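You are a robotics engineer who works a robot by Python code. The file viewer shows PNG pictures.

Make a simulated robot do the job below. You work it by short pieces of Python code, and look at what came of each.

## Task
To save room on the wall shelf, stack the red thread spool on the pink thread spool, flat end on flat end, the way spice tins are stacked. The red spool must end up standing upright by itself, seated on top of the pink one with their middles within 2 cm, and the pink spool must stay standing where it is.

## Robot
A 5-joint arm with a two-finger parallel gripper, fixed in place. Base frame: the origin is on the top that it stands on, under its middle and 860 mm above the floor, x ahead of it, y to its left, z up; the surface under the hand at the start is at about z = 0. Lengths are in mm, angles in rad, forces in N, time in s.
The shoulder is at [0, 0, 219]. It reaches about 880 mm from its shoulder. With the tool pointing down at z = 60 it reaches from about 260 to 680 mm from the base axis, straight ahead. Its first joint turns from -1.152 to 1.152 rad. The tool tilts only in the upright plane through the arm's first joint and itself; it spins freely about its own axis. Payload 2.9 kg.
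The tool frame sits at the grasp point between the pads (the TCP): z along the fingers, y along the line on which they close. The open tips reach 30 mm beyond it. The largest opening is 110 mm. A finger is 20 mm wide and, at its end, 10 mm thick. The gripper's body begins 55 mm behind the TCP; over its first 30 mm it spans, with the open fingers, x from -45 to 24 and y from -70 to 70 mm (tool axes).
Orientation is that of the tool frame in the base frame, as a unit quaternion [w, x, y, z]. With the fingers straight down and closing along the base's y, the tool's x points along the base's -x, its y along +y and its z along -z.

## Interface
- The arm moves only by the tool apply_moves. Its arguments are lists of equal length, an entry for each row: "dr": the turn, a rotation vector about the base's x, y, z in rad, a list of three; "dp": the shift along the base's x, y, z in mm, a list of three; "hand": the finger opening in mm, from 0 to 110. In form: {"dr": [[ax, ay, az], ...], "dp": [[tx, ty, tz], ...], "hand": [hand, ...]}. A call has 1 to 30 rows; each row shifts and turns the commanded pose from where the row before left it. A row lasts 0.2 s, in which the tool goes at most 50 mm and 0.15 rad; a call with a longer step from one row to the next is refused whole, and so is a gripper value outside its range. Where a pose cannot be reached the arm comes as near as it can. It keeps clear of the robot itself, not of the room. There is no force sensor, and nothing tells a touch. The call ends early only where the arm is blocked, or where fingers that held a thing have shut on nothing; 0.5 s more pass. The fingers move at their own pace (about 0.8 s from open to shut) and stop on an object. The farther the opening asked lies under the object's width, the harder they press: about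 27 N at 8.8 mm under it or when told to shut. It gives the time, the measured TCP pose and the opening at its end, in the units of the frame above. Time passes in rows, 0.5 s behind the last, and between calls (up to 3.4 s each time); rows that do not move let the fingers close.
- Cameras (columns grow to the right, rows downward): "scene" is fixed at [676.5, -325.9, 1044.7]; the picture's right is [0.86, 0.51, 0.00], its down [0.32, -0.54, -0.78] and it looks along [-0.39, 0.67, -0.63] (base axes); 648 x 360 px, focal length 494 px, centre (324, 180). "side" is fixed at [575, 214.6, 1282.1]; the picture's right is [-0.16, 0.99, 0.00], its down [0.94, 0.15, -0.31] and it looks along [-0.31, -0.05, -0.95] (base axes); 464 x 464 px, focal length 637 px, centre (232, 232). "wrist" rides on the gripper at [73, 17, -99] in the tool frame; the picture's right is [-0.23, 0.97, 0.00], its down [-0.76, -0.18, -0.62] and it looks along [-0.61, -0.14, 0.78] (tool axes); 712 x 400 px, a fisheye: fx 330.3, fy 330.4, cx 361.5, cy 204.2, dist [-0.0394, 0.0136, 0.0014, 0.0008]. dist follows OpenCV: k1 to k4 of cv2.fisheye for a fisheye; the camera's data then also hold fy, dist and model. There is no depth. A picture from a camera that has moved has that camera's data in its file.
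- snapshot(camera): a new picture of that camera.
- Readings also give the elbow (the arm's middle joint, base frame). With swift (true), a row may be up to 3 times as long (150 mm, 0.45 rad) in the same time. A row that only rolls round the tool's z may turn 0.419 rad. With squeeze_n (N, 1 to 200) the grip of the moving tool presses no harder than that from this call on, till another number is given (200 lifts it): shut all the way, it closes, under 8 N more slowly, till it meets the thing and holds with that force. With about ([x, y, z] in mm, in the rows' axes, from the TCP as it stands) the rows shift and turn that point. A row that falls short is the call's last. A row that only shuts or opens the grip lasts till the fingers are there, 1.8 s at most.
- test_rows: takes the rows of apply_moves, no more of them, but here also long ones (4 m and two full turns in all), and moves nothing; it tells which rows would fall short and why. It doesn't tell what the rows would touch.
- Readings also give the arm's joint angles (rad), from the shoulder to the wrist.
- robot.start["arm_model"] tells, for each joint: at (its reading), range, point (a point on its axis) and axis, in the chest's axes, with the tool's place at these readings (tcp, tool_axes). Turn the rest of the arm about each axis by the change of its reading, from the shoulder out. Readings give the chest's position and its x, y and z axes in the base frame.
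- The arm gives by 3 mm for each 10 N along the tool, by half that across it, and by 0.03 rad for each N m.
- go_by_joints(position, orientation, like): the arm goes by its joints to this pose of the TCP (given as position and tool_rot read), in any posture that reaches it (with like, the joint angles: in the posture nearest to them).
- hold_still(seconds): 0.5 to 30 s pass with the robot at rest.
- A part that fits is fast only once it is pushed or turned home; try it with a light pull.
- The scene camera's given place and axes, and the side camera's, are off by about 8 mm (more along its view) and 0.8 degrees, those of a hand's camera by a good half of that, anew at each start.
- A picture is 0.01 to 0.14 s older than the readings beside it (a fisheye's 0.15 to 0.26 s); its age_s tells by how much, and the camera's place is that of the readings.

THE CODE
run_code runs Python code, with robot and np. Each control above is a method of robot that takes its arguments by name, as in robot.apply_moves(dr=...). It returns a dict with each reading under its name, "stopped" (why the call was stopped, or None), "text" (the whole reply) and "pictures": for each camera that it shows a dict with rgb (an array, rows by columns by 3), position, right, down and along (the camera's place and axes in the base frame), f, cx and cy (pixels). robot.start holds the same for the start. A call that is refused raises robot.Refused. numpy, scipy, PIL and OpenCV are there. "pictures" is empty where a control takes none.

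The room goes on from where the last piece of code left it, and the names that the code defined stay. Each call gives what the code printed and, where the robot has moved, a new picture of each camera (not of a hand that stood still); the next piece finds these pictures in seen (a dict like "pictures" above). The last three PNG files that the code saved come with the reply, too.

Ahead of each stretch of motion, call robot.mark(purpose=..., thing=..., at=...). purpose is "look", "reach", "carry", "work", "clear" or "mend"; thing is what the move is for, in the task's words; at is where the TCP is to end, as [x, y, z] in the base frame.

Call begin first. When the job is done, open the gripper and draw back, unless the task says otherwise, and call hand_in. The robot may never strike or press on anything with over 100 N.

Request:
begin()

```text
The code runs in /workdir/runs/start0.
time: 0.0
position: [370.0, -23.2, 439.2]
tool_rot: [0.0, 0.001, 1.0, 0.0]
gripper_width: 110.2
joint angles: [0.063, 0.03, 0.0, 1.382, 0.0, 1.73, -0.063]
elbow: [37.5, -2.0, 558.8]
chest position: [-1.3, 1.0, 218.5]
chest axes: [[1.0, 0.0, 0.0], [0.0, 1.0, 0.0], [0.0, 0.0, 1.0]]
at 0 s; pictures: scene, wrist, side
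```

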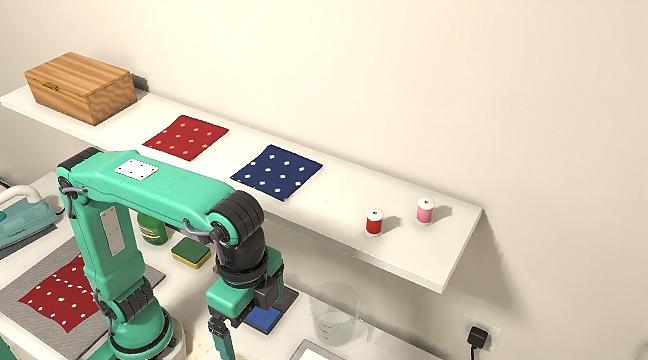

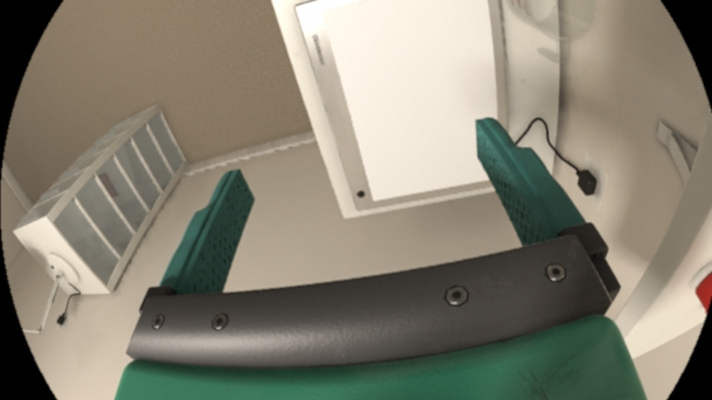

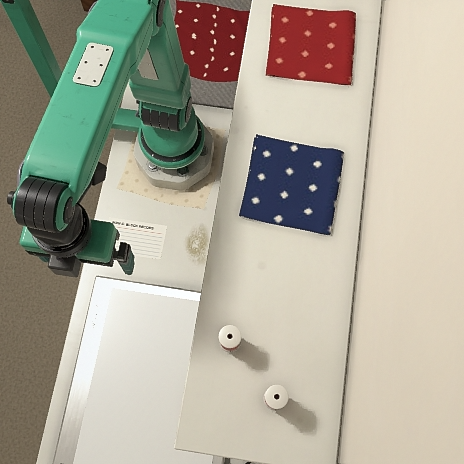

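```python
import pprint
from PIL import Image
s=robot.start
for k,v in s.items():
    if k!='pictures': pprint.pprint((k,v))
for c,p in s['pictures'].items():
    print(c,{k:(v if k!='rgb' else v.shape) for k,v in p.items()})
def crop(p,box,sc,name):
    im=Image.fromarray(np.asarray(p['rgb'],dtype=np.uint8)).crop(box)
    im=im.resize((im.width*sc,im.height*sc),Image.BICUBIC); im.save(name)
crop(s['pictures']['scene'],(350,180,450,250),10,'a.png')
crop(s['pictures']['side'],(205,310,305,420),9,'b.png')
```

```text
('stopped', None)
('text',
 'time: 0.0\n'
 'position: [370.0, -23.2, 439.2]\n'
 'tool_rot: [0.0, 0.001, 1.0, 0.0]\n'
 'gripper_width: 110.2\n'
 'joint angles: [0.063, 0.03, 0.0, 1.382, 0.0, 1.73, -0.063]\n'
 'elbow: [37.5, -2.0, 558.8]\n'
 'chest position: [-1.3, 1.0, 218.5]\n'
 'chest axes: [[1.0, 0.0, 0.0], [0.0, 1.0, 0.0], [0.0, 0.0, 1.0]]')
('time', 0.0)
('position', [370.0, -23.2, 439.2])
('tool_rot', [0.0, 0.001, 1.0, 0.0])
('gripper_width', 110.2)
('joint angles', [0.063, 0.03, 0.0, 1.382, 0.0, 1.73, -0.063])
('elbow', [37.5, -2.0, 558.8])
('chest position', [-1.3, 1.0, 218.5])
('chest axes', [[1.0, 0.0, 0.0], [0.0, 1.0, 0.0], [0.0, 0.0, 1.0]])
('arm_model',
 {'at': [0.06353, 0.03002, 0.0, 1.38213, 0.0, 1.72945, -0.06353],
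  'axis': [[0.0, 0.0, -1.0],
           [0.0636, 0.998, 0.0],
           [0.0, 0.0, 0.0],
           [0.0636, 0.998, 0.0],
           [0.0, 0.0, 0.0],
           [0.0636, 0.998, 0.0],
           [0.0, 0.0, -1.0]],
  'point': [[0.0, 0.0, -119.0],
            [0.0, 0.0, 0.0],
            [3.1, -0.2, 102.0],
            [39.2, -2.5, 339.0],
            [141.8, -9.0, 384.9],
            [369.7, -23.5, 421.4],
            [369.7, -23.5, 355.4]],
  'range': [[-1.11701, 1.11701],
            [-1.46608, 2.05949],
            [0.0, 0.0],
            [0.03491, 2.56563],
            [0.0, 0.0],
            [-1.8675, 2.16421],
            [-3.00197, 3.00197]],
  'slides': [False, False, False, False, False, False, False],
  'tcp': [369.7, -23.5, 220.4],
  'tool_axes': [[-1.0, 0.0001, 0.0], [0.0001, 1.0, 0.0], [0.0, 0.0, -1.0]]})
scene {'position': array([ 676.5, -325.9, 1044.7]), 'right': array([0.8615, 0.5077, 0.    ]), 'down': array([ 0.3209, -0.5445, -0.775 ]), 'along': array([-0.3935,  0.6677, -0.632 ]), 'f': 494.5, 'cx': 324.0, 'cy': 180.0, 'age_s': 0.023, 'rgb': (360, 648, 3)}
wrist {'position': array([295.9,  -6.6, 539. ]), 'right': array([0.2279, 0.9737, 0.002 ]), 'down': array([ 0.7623, -0.1797,  0.6218]), 'along': array([ 0.6058, -0.1401, -0.7832]), 'f': 330.3, 'cx': 361.5, 'cy': 204.2, 'fy': 330.4, 'dist': array([-0.0394,  0.0136,  0.0014,  0.0008]), 'model': 'fisheye', 'age_s': 0.21, 'rgb': (400, 712, 3)}
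side {'position': array([ 575. ,  214.6, 1282.1]), 'right': array([-0.1582,  0.9874,  0.    ]), 'down': array([ 0.9381,  0.1504, -0.3119]), 'along': array([-0.308 , -0.0494, -0.9501]), 'f': 637.4, 'cx': 232.0, 'cy': 232.0, 'age_s': 0.052, 'rgb': (464, 464, 3)}
at 0 s; pictures: a.png, b.png
```

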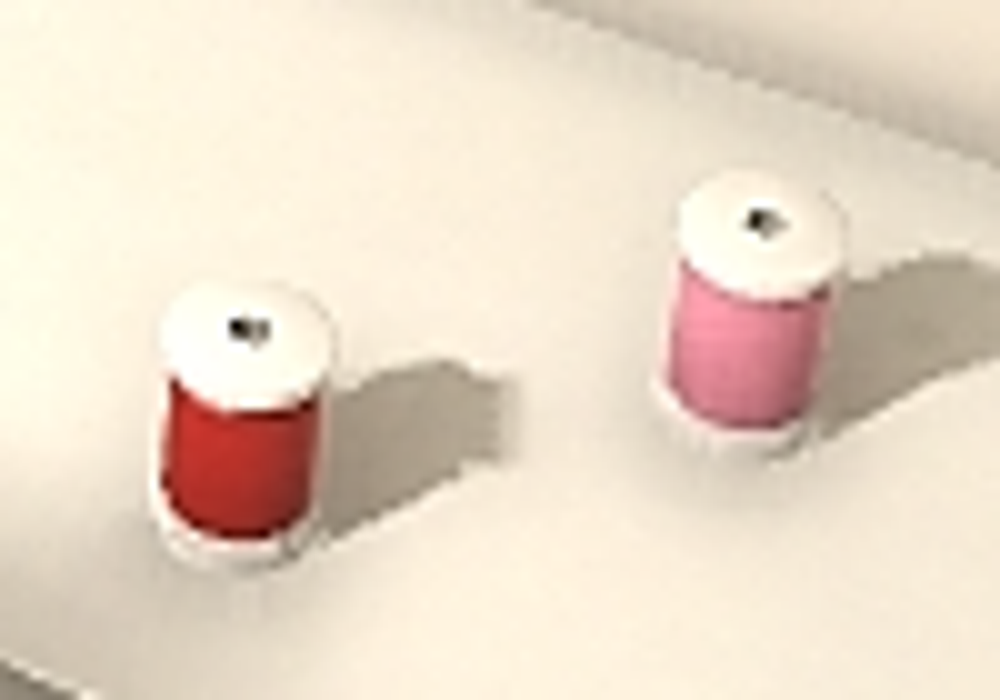

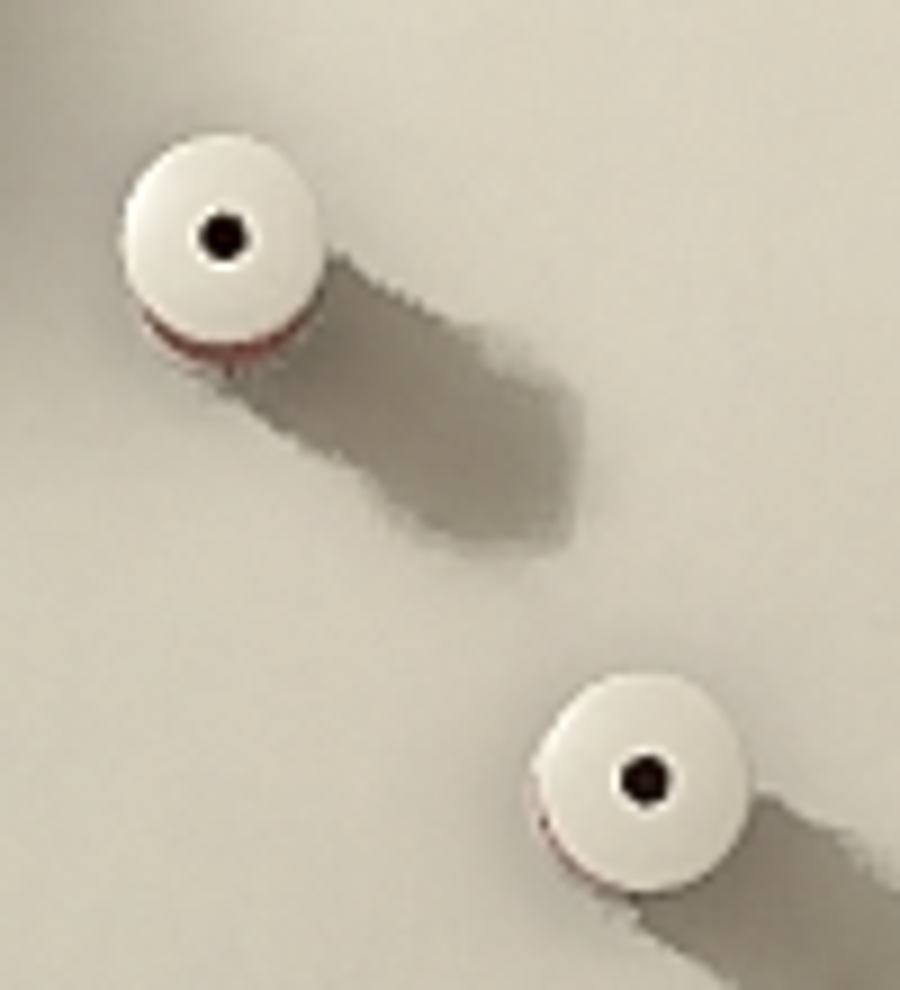

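```python
import cv2
from scipy.spatial.transform import Rotation as Rot
P=s['pictures']
def ray(p,u,v):
    if p.get('model')=='fisheye':
        K=np.array([[p['f'],0,p['cx']],[0,p['fy'],p['cy']],[0,0,1]])
        xd=(u-p['cx'])/p['f']; yd=(v-p['cy'])/p['fy']; td=np.hypot(xd,yd); k=p['dist']; t=td
        for i in range(30): t=td/(1+k[0]*t**2+k[1]*t**4+k[2]*t**6+k[3]*t**8)
        d=np.array([np.sin(t)*xd/td,np.sin(t)*yd/td,np.cos(t)])
    else: d=np.array([(u-p['cx'])/p['f'],(v-p['cy'])/p['f'],1])
    d=d[0]*np.array(p['right'])+d[1]*np.array(p['down'])+d[2]*np.array(p['along'])
    return np.array(p['position'],float),d/np.linalg.norm(d)
def proj(p,X):
    d=np.array(X,float)-p['position']; x,y,z=d@p['right'],d@p['down'],d@p['along']
    if p.get('model')=='fisheye':
        r=np.hypot(x,y); t=np.arctan2(r,z); k=p['dist']; td=t*(1+k[0]*t**2+k[1]*t**4+k[2]*t**6+k[3]*t**8)
        return np.stack([p['cx']+p['f']*td*x/r,p['cy']+p['fy']*td*y/r],-1)
    return np.stack([p['cx']+p['f']*x/z,p['cy']+p['f']*y/z],-1)
def tri(*rs):
    A=sum(np.eye(3)-np.outer(d,d) for o,d in rs); b=sum((np.eye(3)-np.outer(d,d))@o for o,d in rs)
    X=np.linalg.solve(A,b); return X.round(1),[round(float(np.linalg.norm(np.cross(X-o,d))),1) for o,d in rs]
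def atz(r,z): o,d=r; return (o+d*(z-o[2])/d[2]).round(1)
sc,sd=P['scene'],P['side']
pts={'red':((374.9,212.9),(205+224/9,310+237/9)),'pink':((426.3,202.1),(205+645/9,310+780/9)),
'corner':((442,286),(175,447)),'blue1':((231,177),(256,135)),'blue2':((271,144),(343,149)),'blue3':((323,165),(332,235)),'blue4':((283,201),(239,215))}
for k,(a,b) in pts.items(): print(k,tri(ray(sc,*a),ray(sd,*b)))
crop(sc,(0,0,648,360),3,'a.png');crop(sd,(0,0,464,464),3,'b.png');crop(P['wrist'],(0,0,712,400),2,'c.png')
```

```text
red (array([459.8, 193.7, 525.1]), [1.2, 1.2])
pink (array([519.2, 257.8, 524.7]), [0.6, 0.6])
corner (array([592.3, 148.6, 481.2]), [0.1, 0.1])
blue1 (array([177.2, 185. , 488.1]), [3.8, 3.8])
blue2 (array([179.8, 305.5, 488.5]), [3.9, 3.9])
blue3 (array([301.1, 304.2, 483.6]), [1.7, 1.7])
blue4 (array([295. , 179.5, 486.9]), [2.6, 2.6])
at 0 s; pictures: a.png, b.png, c.png
```

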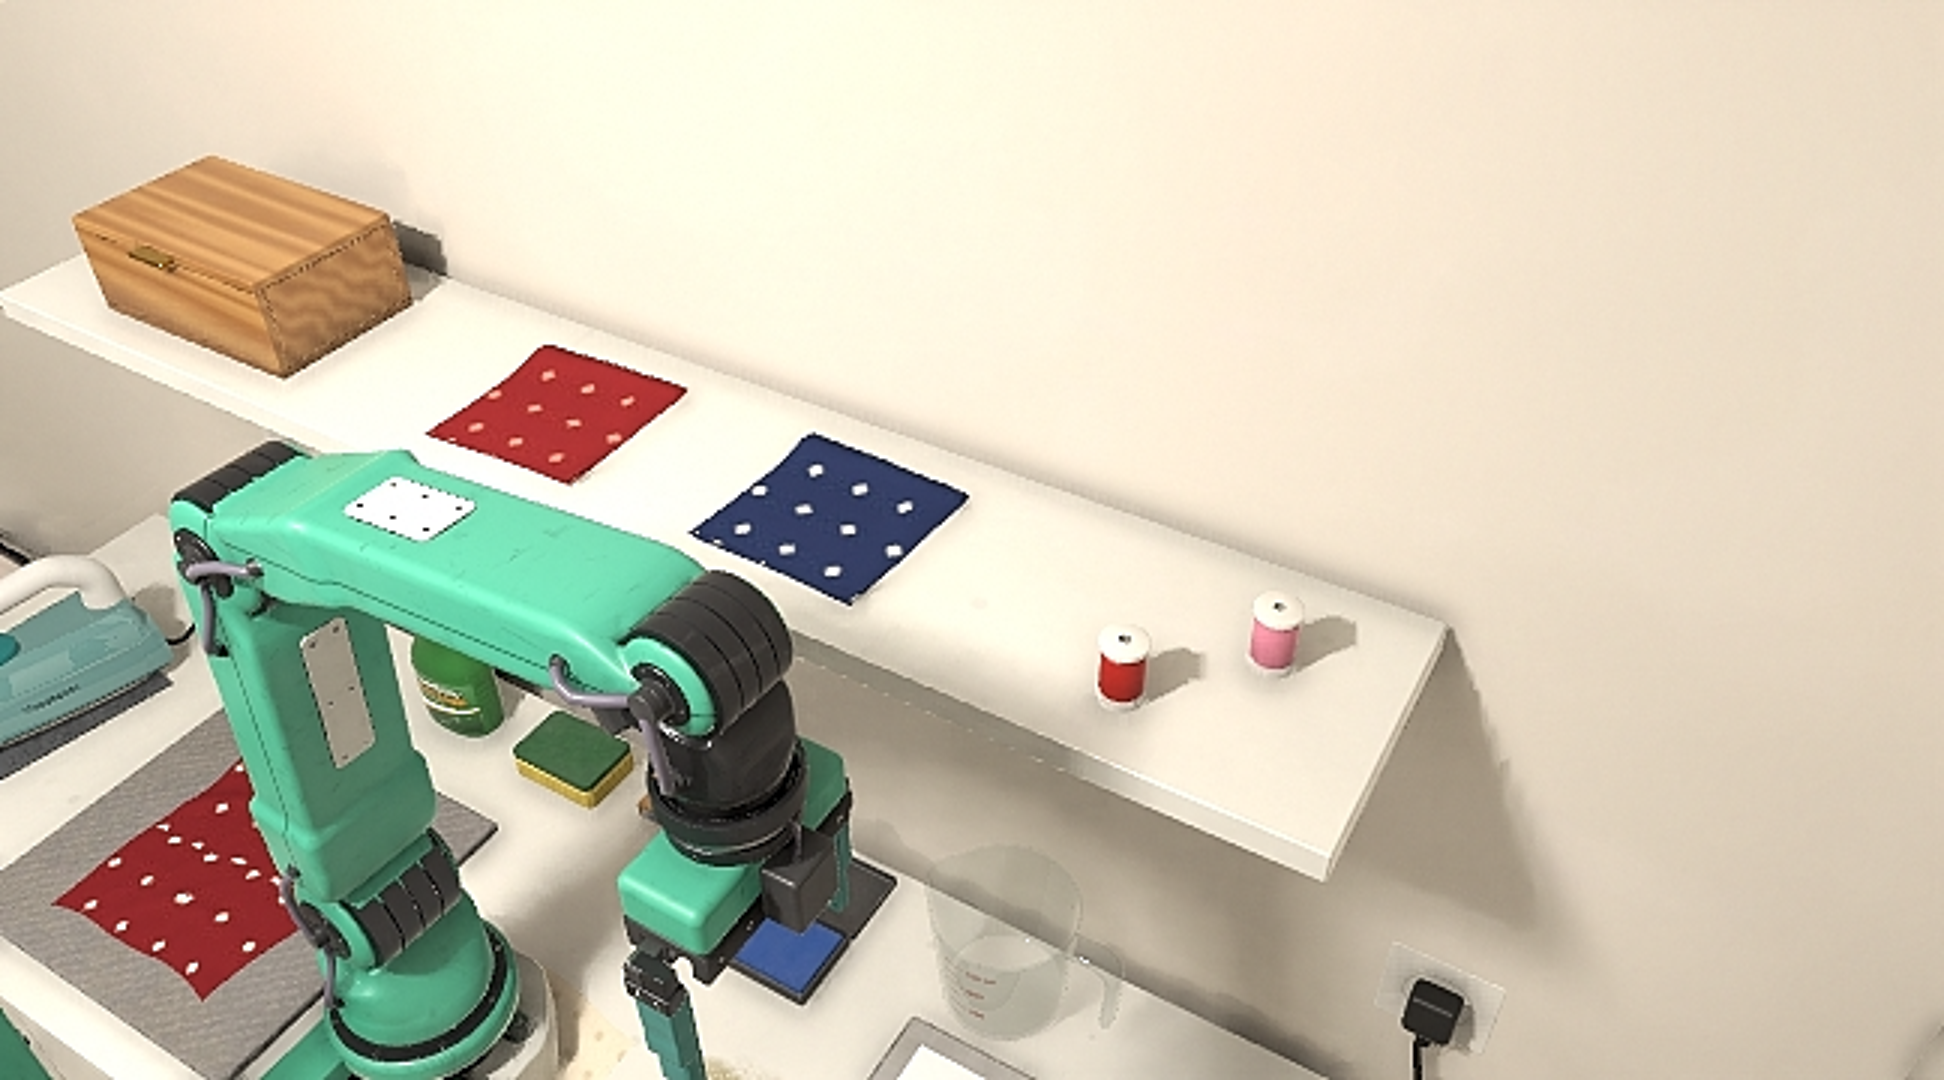

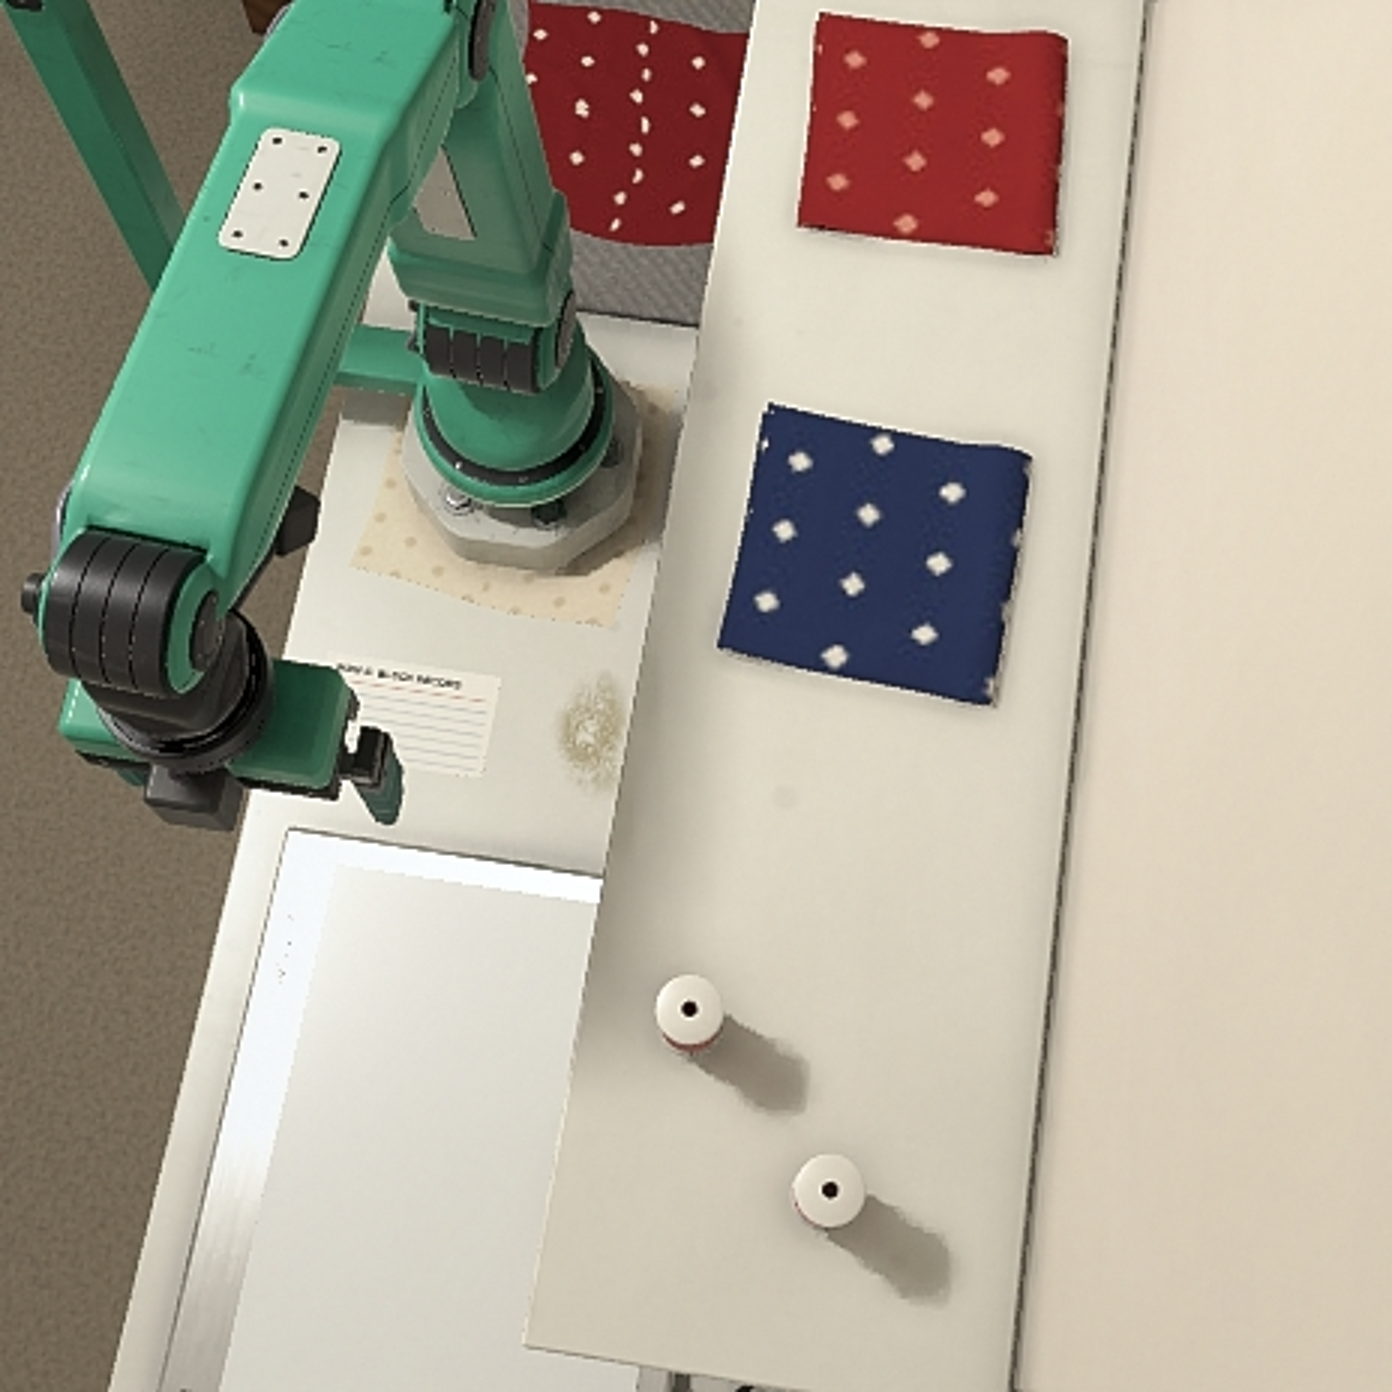

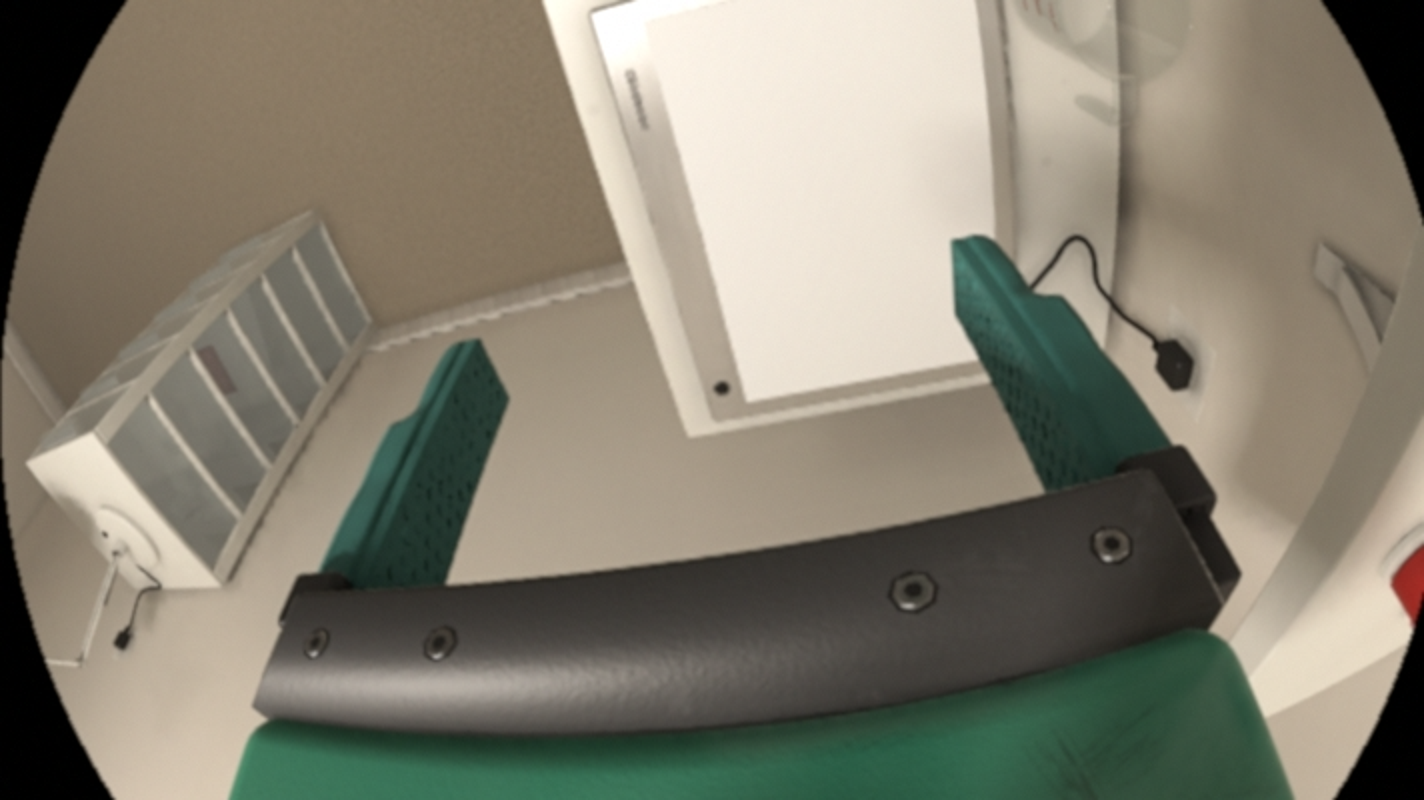

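```python
from PIL import ImageDraw
def circ(c,r,n=72):
    a=np.linspace(0,2*np.pi,n); return np.array(c)+r*np.stack([np.cos(a),np.sin(a),0*a],1)
def over(p,box,scl,curves,name):
    im=Image.fromarray(np.asarray(p['rgb'],dtype=np.uint8)).crop(box)
    im=im.resize((im.width*scl,im.height*scl),Image.BICUBIC); d=ImageDraw.Draw(im)
    for cv in curves:
        uv=(proj(p,cv)-np.array(box[:2]))*scl
        d.line([tuple(x) for x in uv],fill=(0,90,255),width=1)
    im.save(name)
cs=[]
for k in ['red','pink']:
    c=atz(ray(sc,*pts[k][0]),525)
    cs+=[circ(c,13.5),circ(c-[0,0,40],13.5)]
over(sc,(350,180,450,250),10,cs,'a.png')
print('wall',atz(ray(sd,1020/3,1340/3),482),atz(ray(sd,1140/3,50/3),484),'edge',atz(ray(sd,600/3,900/3),482),atz(ray(sd,750/3,35/3),484))
R0=np.diag([-1.,1,-1])
def Rt(yaw,pitch,roll=0): return Rot.from_euler('z',yaw)*Rot.from_euler('y',-(np.pi/2-pitch))*Rot.from_matrix(R0)*Rot.from_euler('z',roll)
cmd={'p':np.array([369.7,-23.5,439.4]),'R':Rot.from_matrix(R0)}
def rows(poses):
    p,R=cmd['p'],cmd['R']; dr,dp,h=[],[],[]
    for q,Q,w in poses:
        dp.append([float(x) for x in q-p]); dr.append([float(x) for x in (Q*R.inv()).as_rotvec()]); h.append(float(w)); p,R=q,Q
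    return dict(dr=dr,dp=dp,hand=h)
def go(poses,**kw):
    r=robot.apply_moves(**rows(poses),**kw); cmd['p'],cmd['R']=poses[-1][0],poses[-1][1]; print(r['text'],r['stopped'],'cmd',cmd['p'].round(1)); return r
def ss(t): t=np.clip(t,0,1); return t*t*(3-2*t)
TH=np.radians(40)
yaw0=np.arctan2(-23.5,369.7); r0=np.hypot(369.7,23.5)
yaw1=np.arctan2(193.7,459.8); r1=440; z1=550
poses=[]
N=12
for i in range(1,N+1):
    t=i/N; a=ss(t/0.8); b=ss((t-0.1)/0.9)
    y=yaw0+(yaw1-yaw0)*b; r=r0+(r1-r0)*ss(t); z=439.4+(z1-439.4)*ss(t/0.75)
    poses.append((np.array([r*np.cos(y),r*np.sin(y),z]),Rt(y,np.pi/2+(TH-np.pi/2)*ss(t/0.9),yaw0*(1-a)),110+(60-110)*ss(t)))
rw=rows(poses)
for (q,Q,w),a,b in zip(poses,rw['dr'],rw['dp']): print(q.round(),(q+Q.apply([10,w/2+10,30])).round(),(q+Q.apply([73,17,-99])).round(),round(np.linalg.norm(a),3),round(np.linalg.norm(b),1),round(w))
print(robot.test_rows(**rw)['text'])
```

```text
wall [560.7 342.4 482. ] [-50.1 336.5 484. ] edge [412.3 147.1 482. ] [-28.3 145.  484. ]
[371. -24. 443.] [362.  41. 413.] [296.  -6. 541.] 0.021 4.0 109
[375. -21. 453.] [367.  42. 422.] [294.  -4. 546.] 0.058 11.2 106
[381. -11. 468.] [375.  50. 436.] [293.   5. 554.] 0.088 18.8 102
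[388.   5. 486.] [384.  63. 453.] [291.  18. 561.] 0.111 25.1 97
[396.  27. 504.] [393.  82. 472.] [289.  35. 568.] 0.126 29.3 91
[402.  52. 521.] [400. 105. 490.] [289.  53. 572.] 0.132 31.4 85
[406.  79. 536.] [405. 130. 506.] [288.  73. 574.] 0.129 31.3 79
[408. 107. 546.] [408. 155. 517.] [288.  92. 572.] 0.117 29.1 73
[408. 132. 550.] [409. 178. 522.] [287. 110. 566.] 0.097 25.2 68
[407. 152. 550.] [408. 197. 523.] [287. 125. 559.] 0.068 20.5 64
[406. 166. 550.] [406. 210. 523.] [286. 135. 558.] 0.033 13.9 61
[405. 171. 550.] [405. 214. 523.] [286. 139. 558.] 0.011 5.1 60
every row is in reach
at 0 s; pictures: scene, wrist, side, a.png
```

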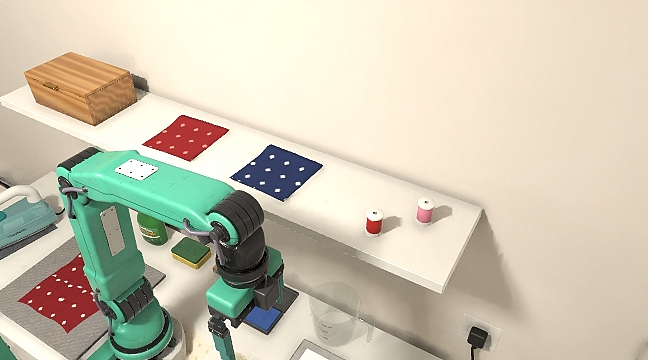

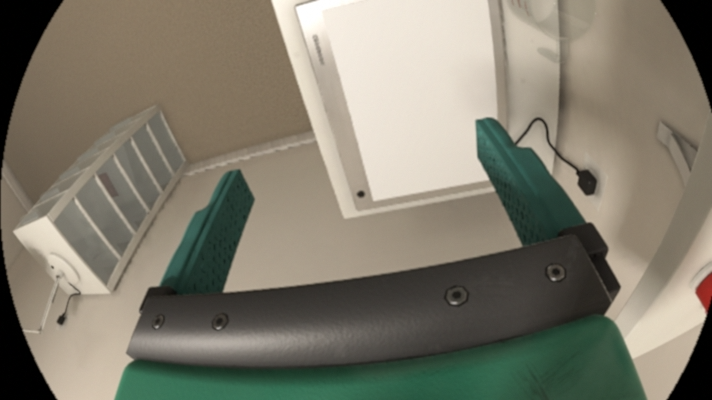

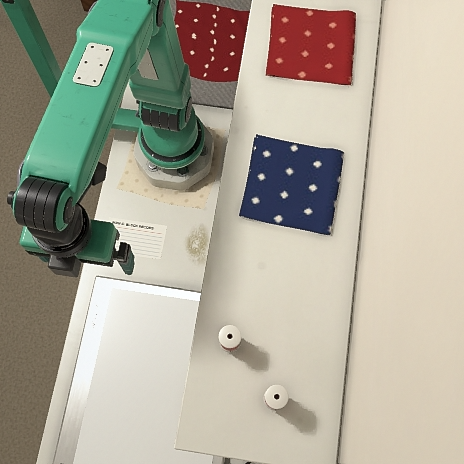

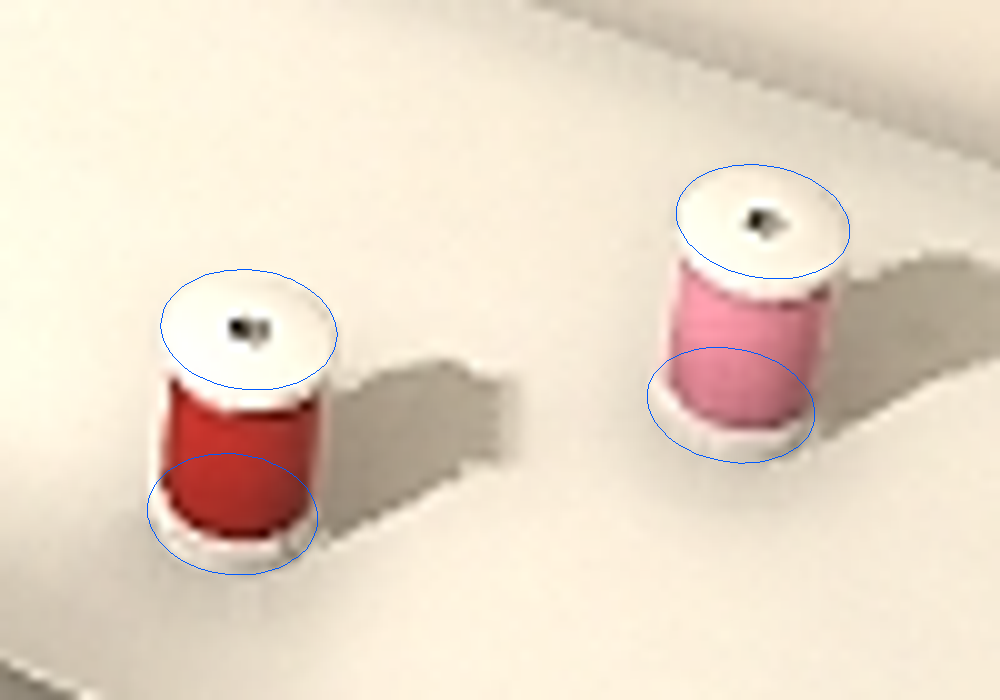

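```python
def fingers(p,R,w):
    cs=[]
    for sg in (1,-1):
        cs.append(p+R.apply([[10,sg*w/2,-30],[10,sg*w/2,30],[-10,sg*w/2,30],[-10,sg*w/2,-30]]))
        cs.append(p+R.apply([[10,sg*w/2,30],[10,sg*(w/2+10),30],[-10,sg*(w/2+10),30],[-10,sg*w/2,30]]))
    return cs
red=np.array([459.8,193.7,525.1]); pink=np.array([519.2,257.8,524.7])
def spool(c,h=40,r=13.5): return [circ(c,r),circ(c-np.array([0,0,h]),r)]
edge=np.linspace([300,147,483],[592,148,483],30)
ax=np.array([0.0636,0.998,0])
cs=fingers(cmd['p'],cmd['R'],110)+spool(red)+spool(pink)+[edge]+[np.array([369.7,-23.5,640.4])+np.outer([-45,45],ax),np.array([39.2,-2.5,558])+np.outer([-50,50],ax),circ([0,0,0],100)]
over(P['wrist'],(0,0,712,400),2,cs,'a.png'); over(sc,(0,120,330,360),4,cs,'b.png'); over(sd,(0,60,260,320),4,cs,'c.png')
```

```text
at 0 s; pictures: a.png, b.png, c.png
```

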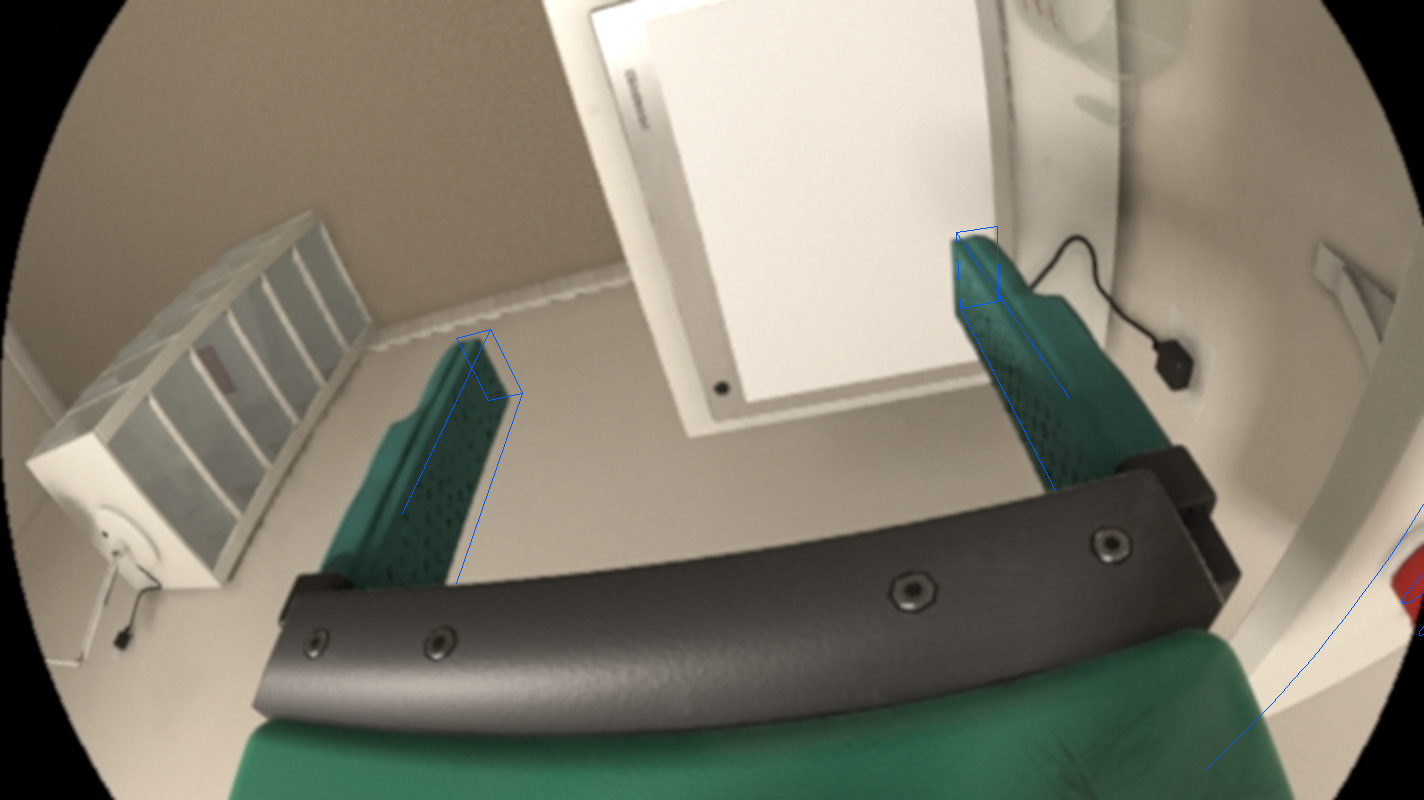

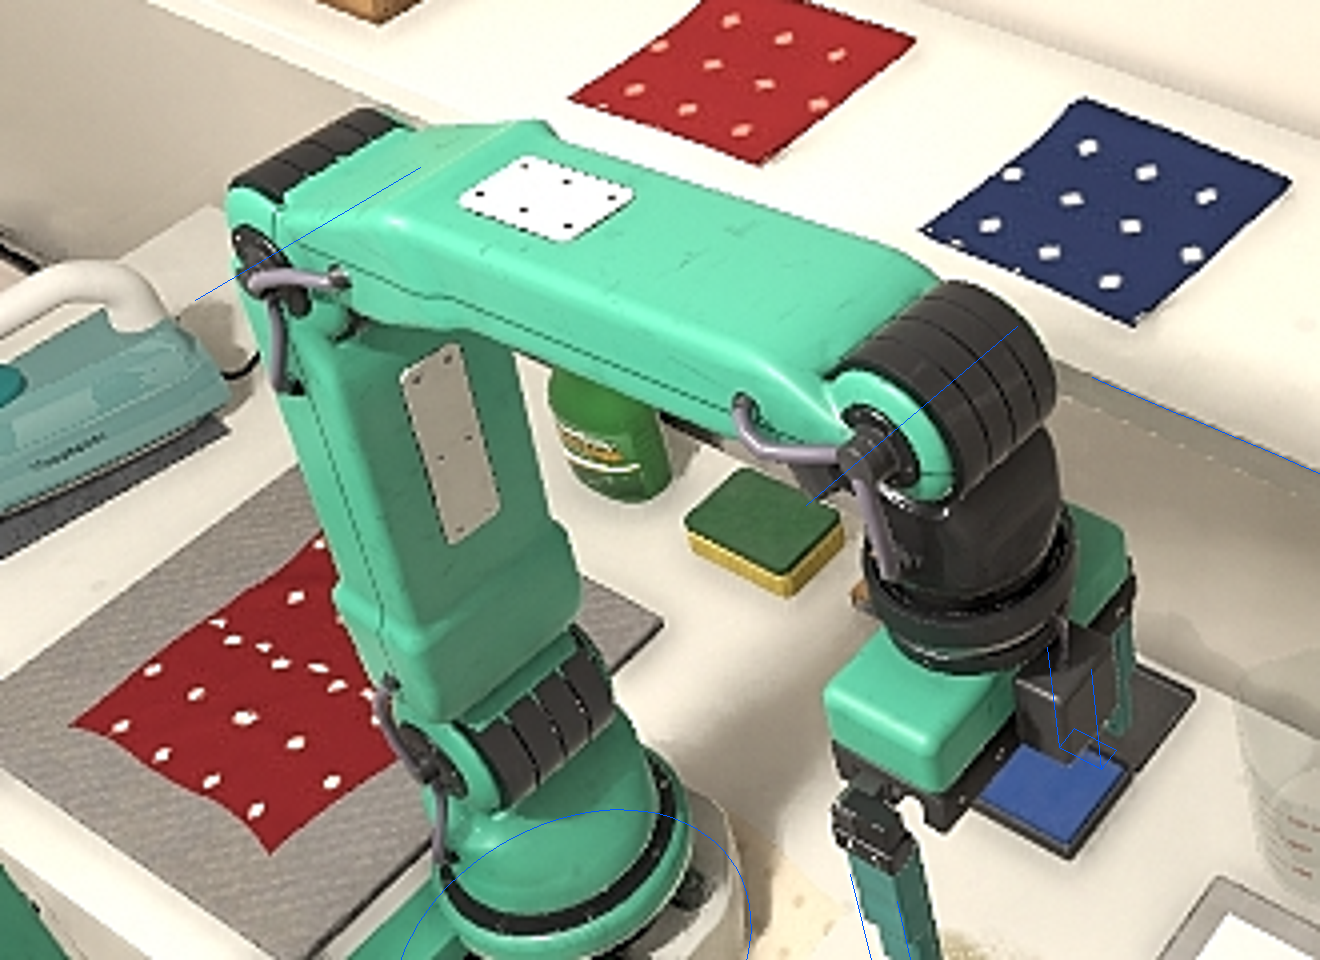

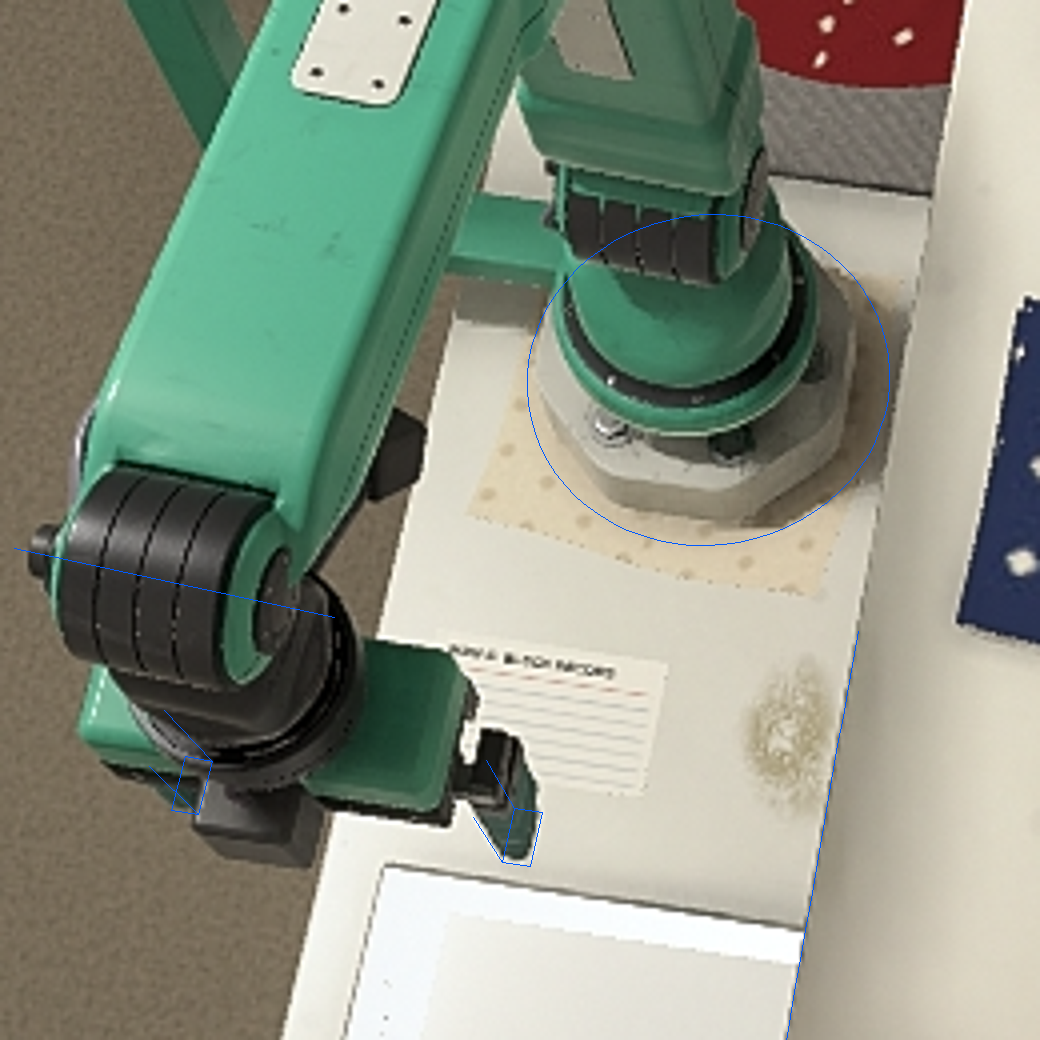

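```python
robot.mark(purpose="reach",thing="red thread spool",at=[float(x) for x in poses[-1][0]])
r1_=go(poses)
```

```text
time: 3.0
position: [406.5, 170.9, 549.4]
tool_rot: [0.416, -0.178, 0.888, 0.085]
gripper_width: 61.3
joint angles: [-0.398, -0.185, 0.0, 1.48, 0.0, 0.969, 0.003]
elbow: [-29.4, -17.0, 560.0]
joints allow a turn about the tool's z of: [2.967, -2.967]
chest position: [-1.3, 1.0, 218.5]
chest axes: [[1.0, 0.0, 0.0], [0.0, 1.0, 0.0], [0.0, 0.0, 1.0]] None cmd [405.5 170.8 550. ]
at 3 s; pictures: scene, wrist, side
```

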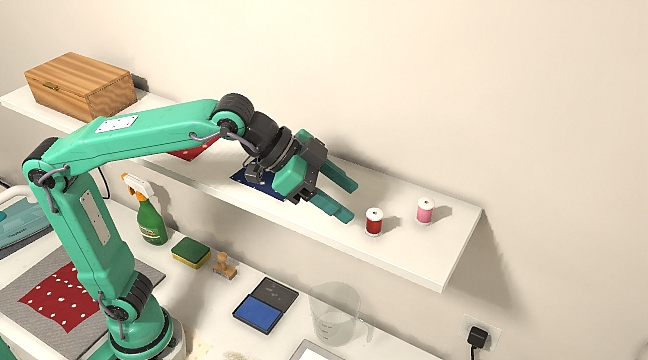

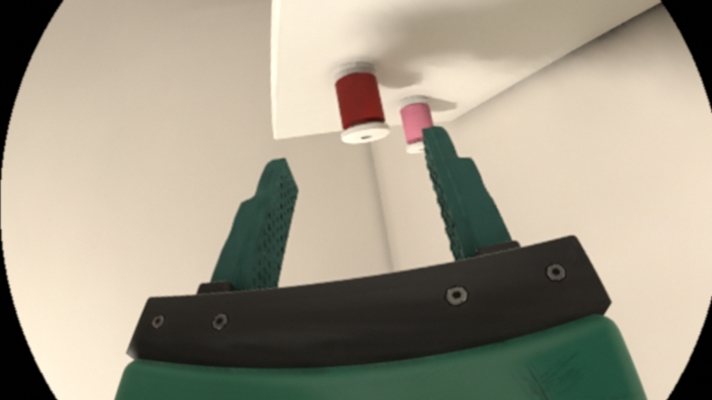

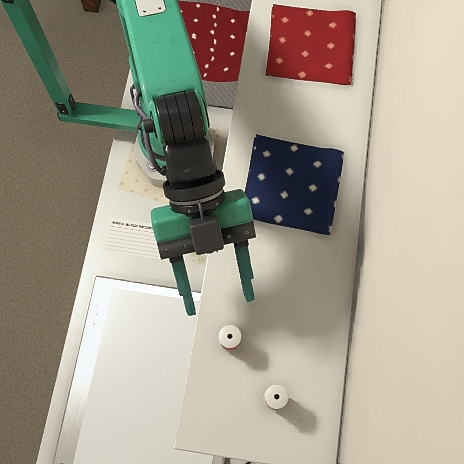

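```python
P1=dict(seen)
print({k:v for k,v in P1['wrist'].items() if k!='rgb'})
cs=fingers(cmd['p'],cmd['R'],61)+spool(red)+spool(pink)+[edge]
over(P1['wrist'],(240,40,490,220),6,cs,'a.png'); over(P1['scene'],(300,150,450,250),10,cs,'b.png'); over(P1['side'],(160,240,310,420),7,cs,'c.png')
```

```text
{'position': array([285. , 138.4, 557.4]), 'right': array([-0.2418,  0.9541,  0.1768]), 'down': array([ 0.076 , -0.163 ,  0.9837]), 'along': array([ 0.9673,  0.2512, -0.0331]), 'f': 330.3, 'cx': 361.5, 'cy': 204.2, 'fy': 330.4, 'dist': array([-0.0394,  0.0136,  0.0014,  0.0008]), 'model': 'fisheye', 'age_s': 0.221}
at 3 s; pictures: a.png, b.png, c.png
```

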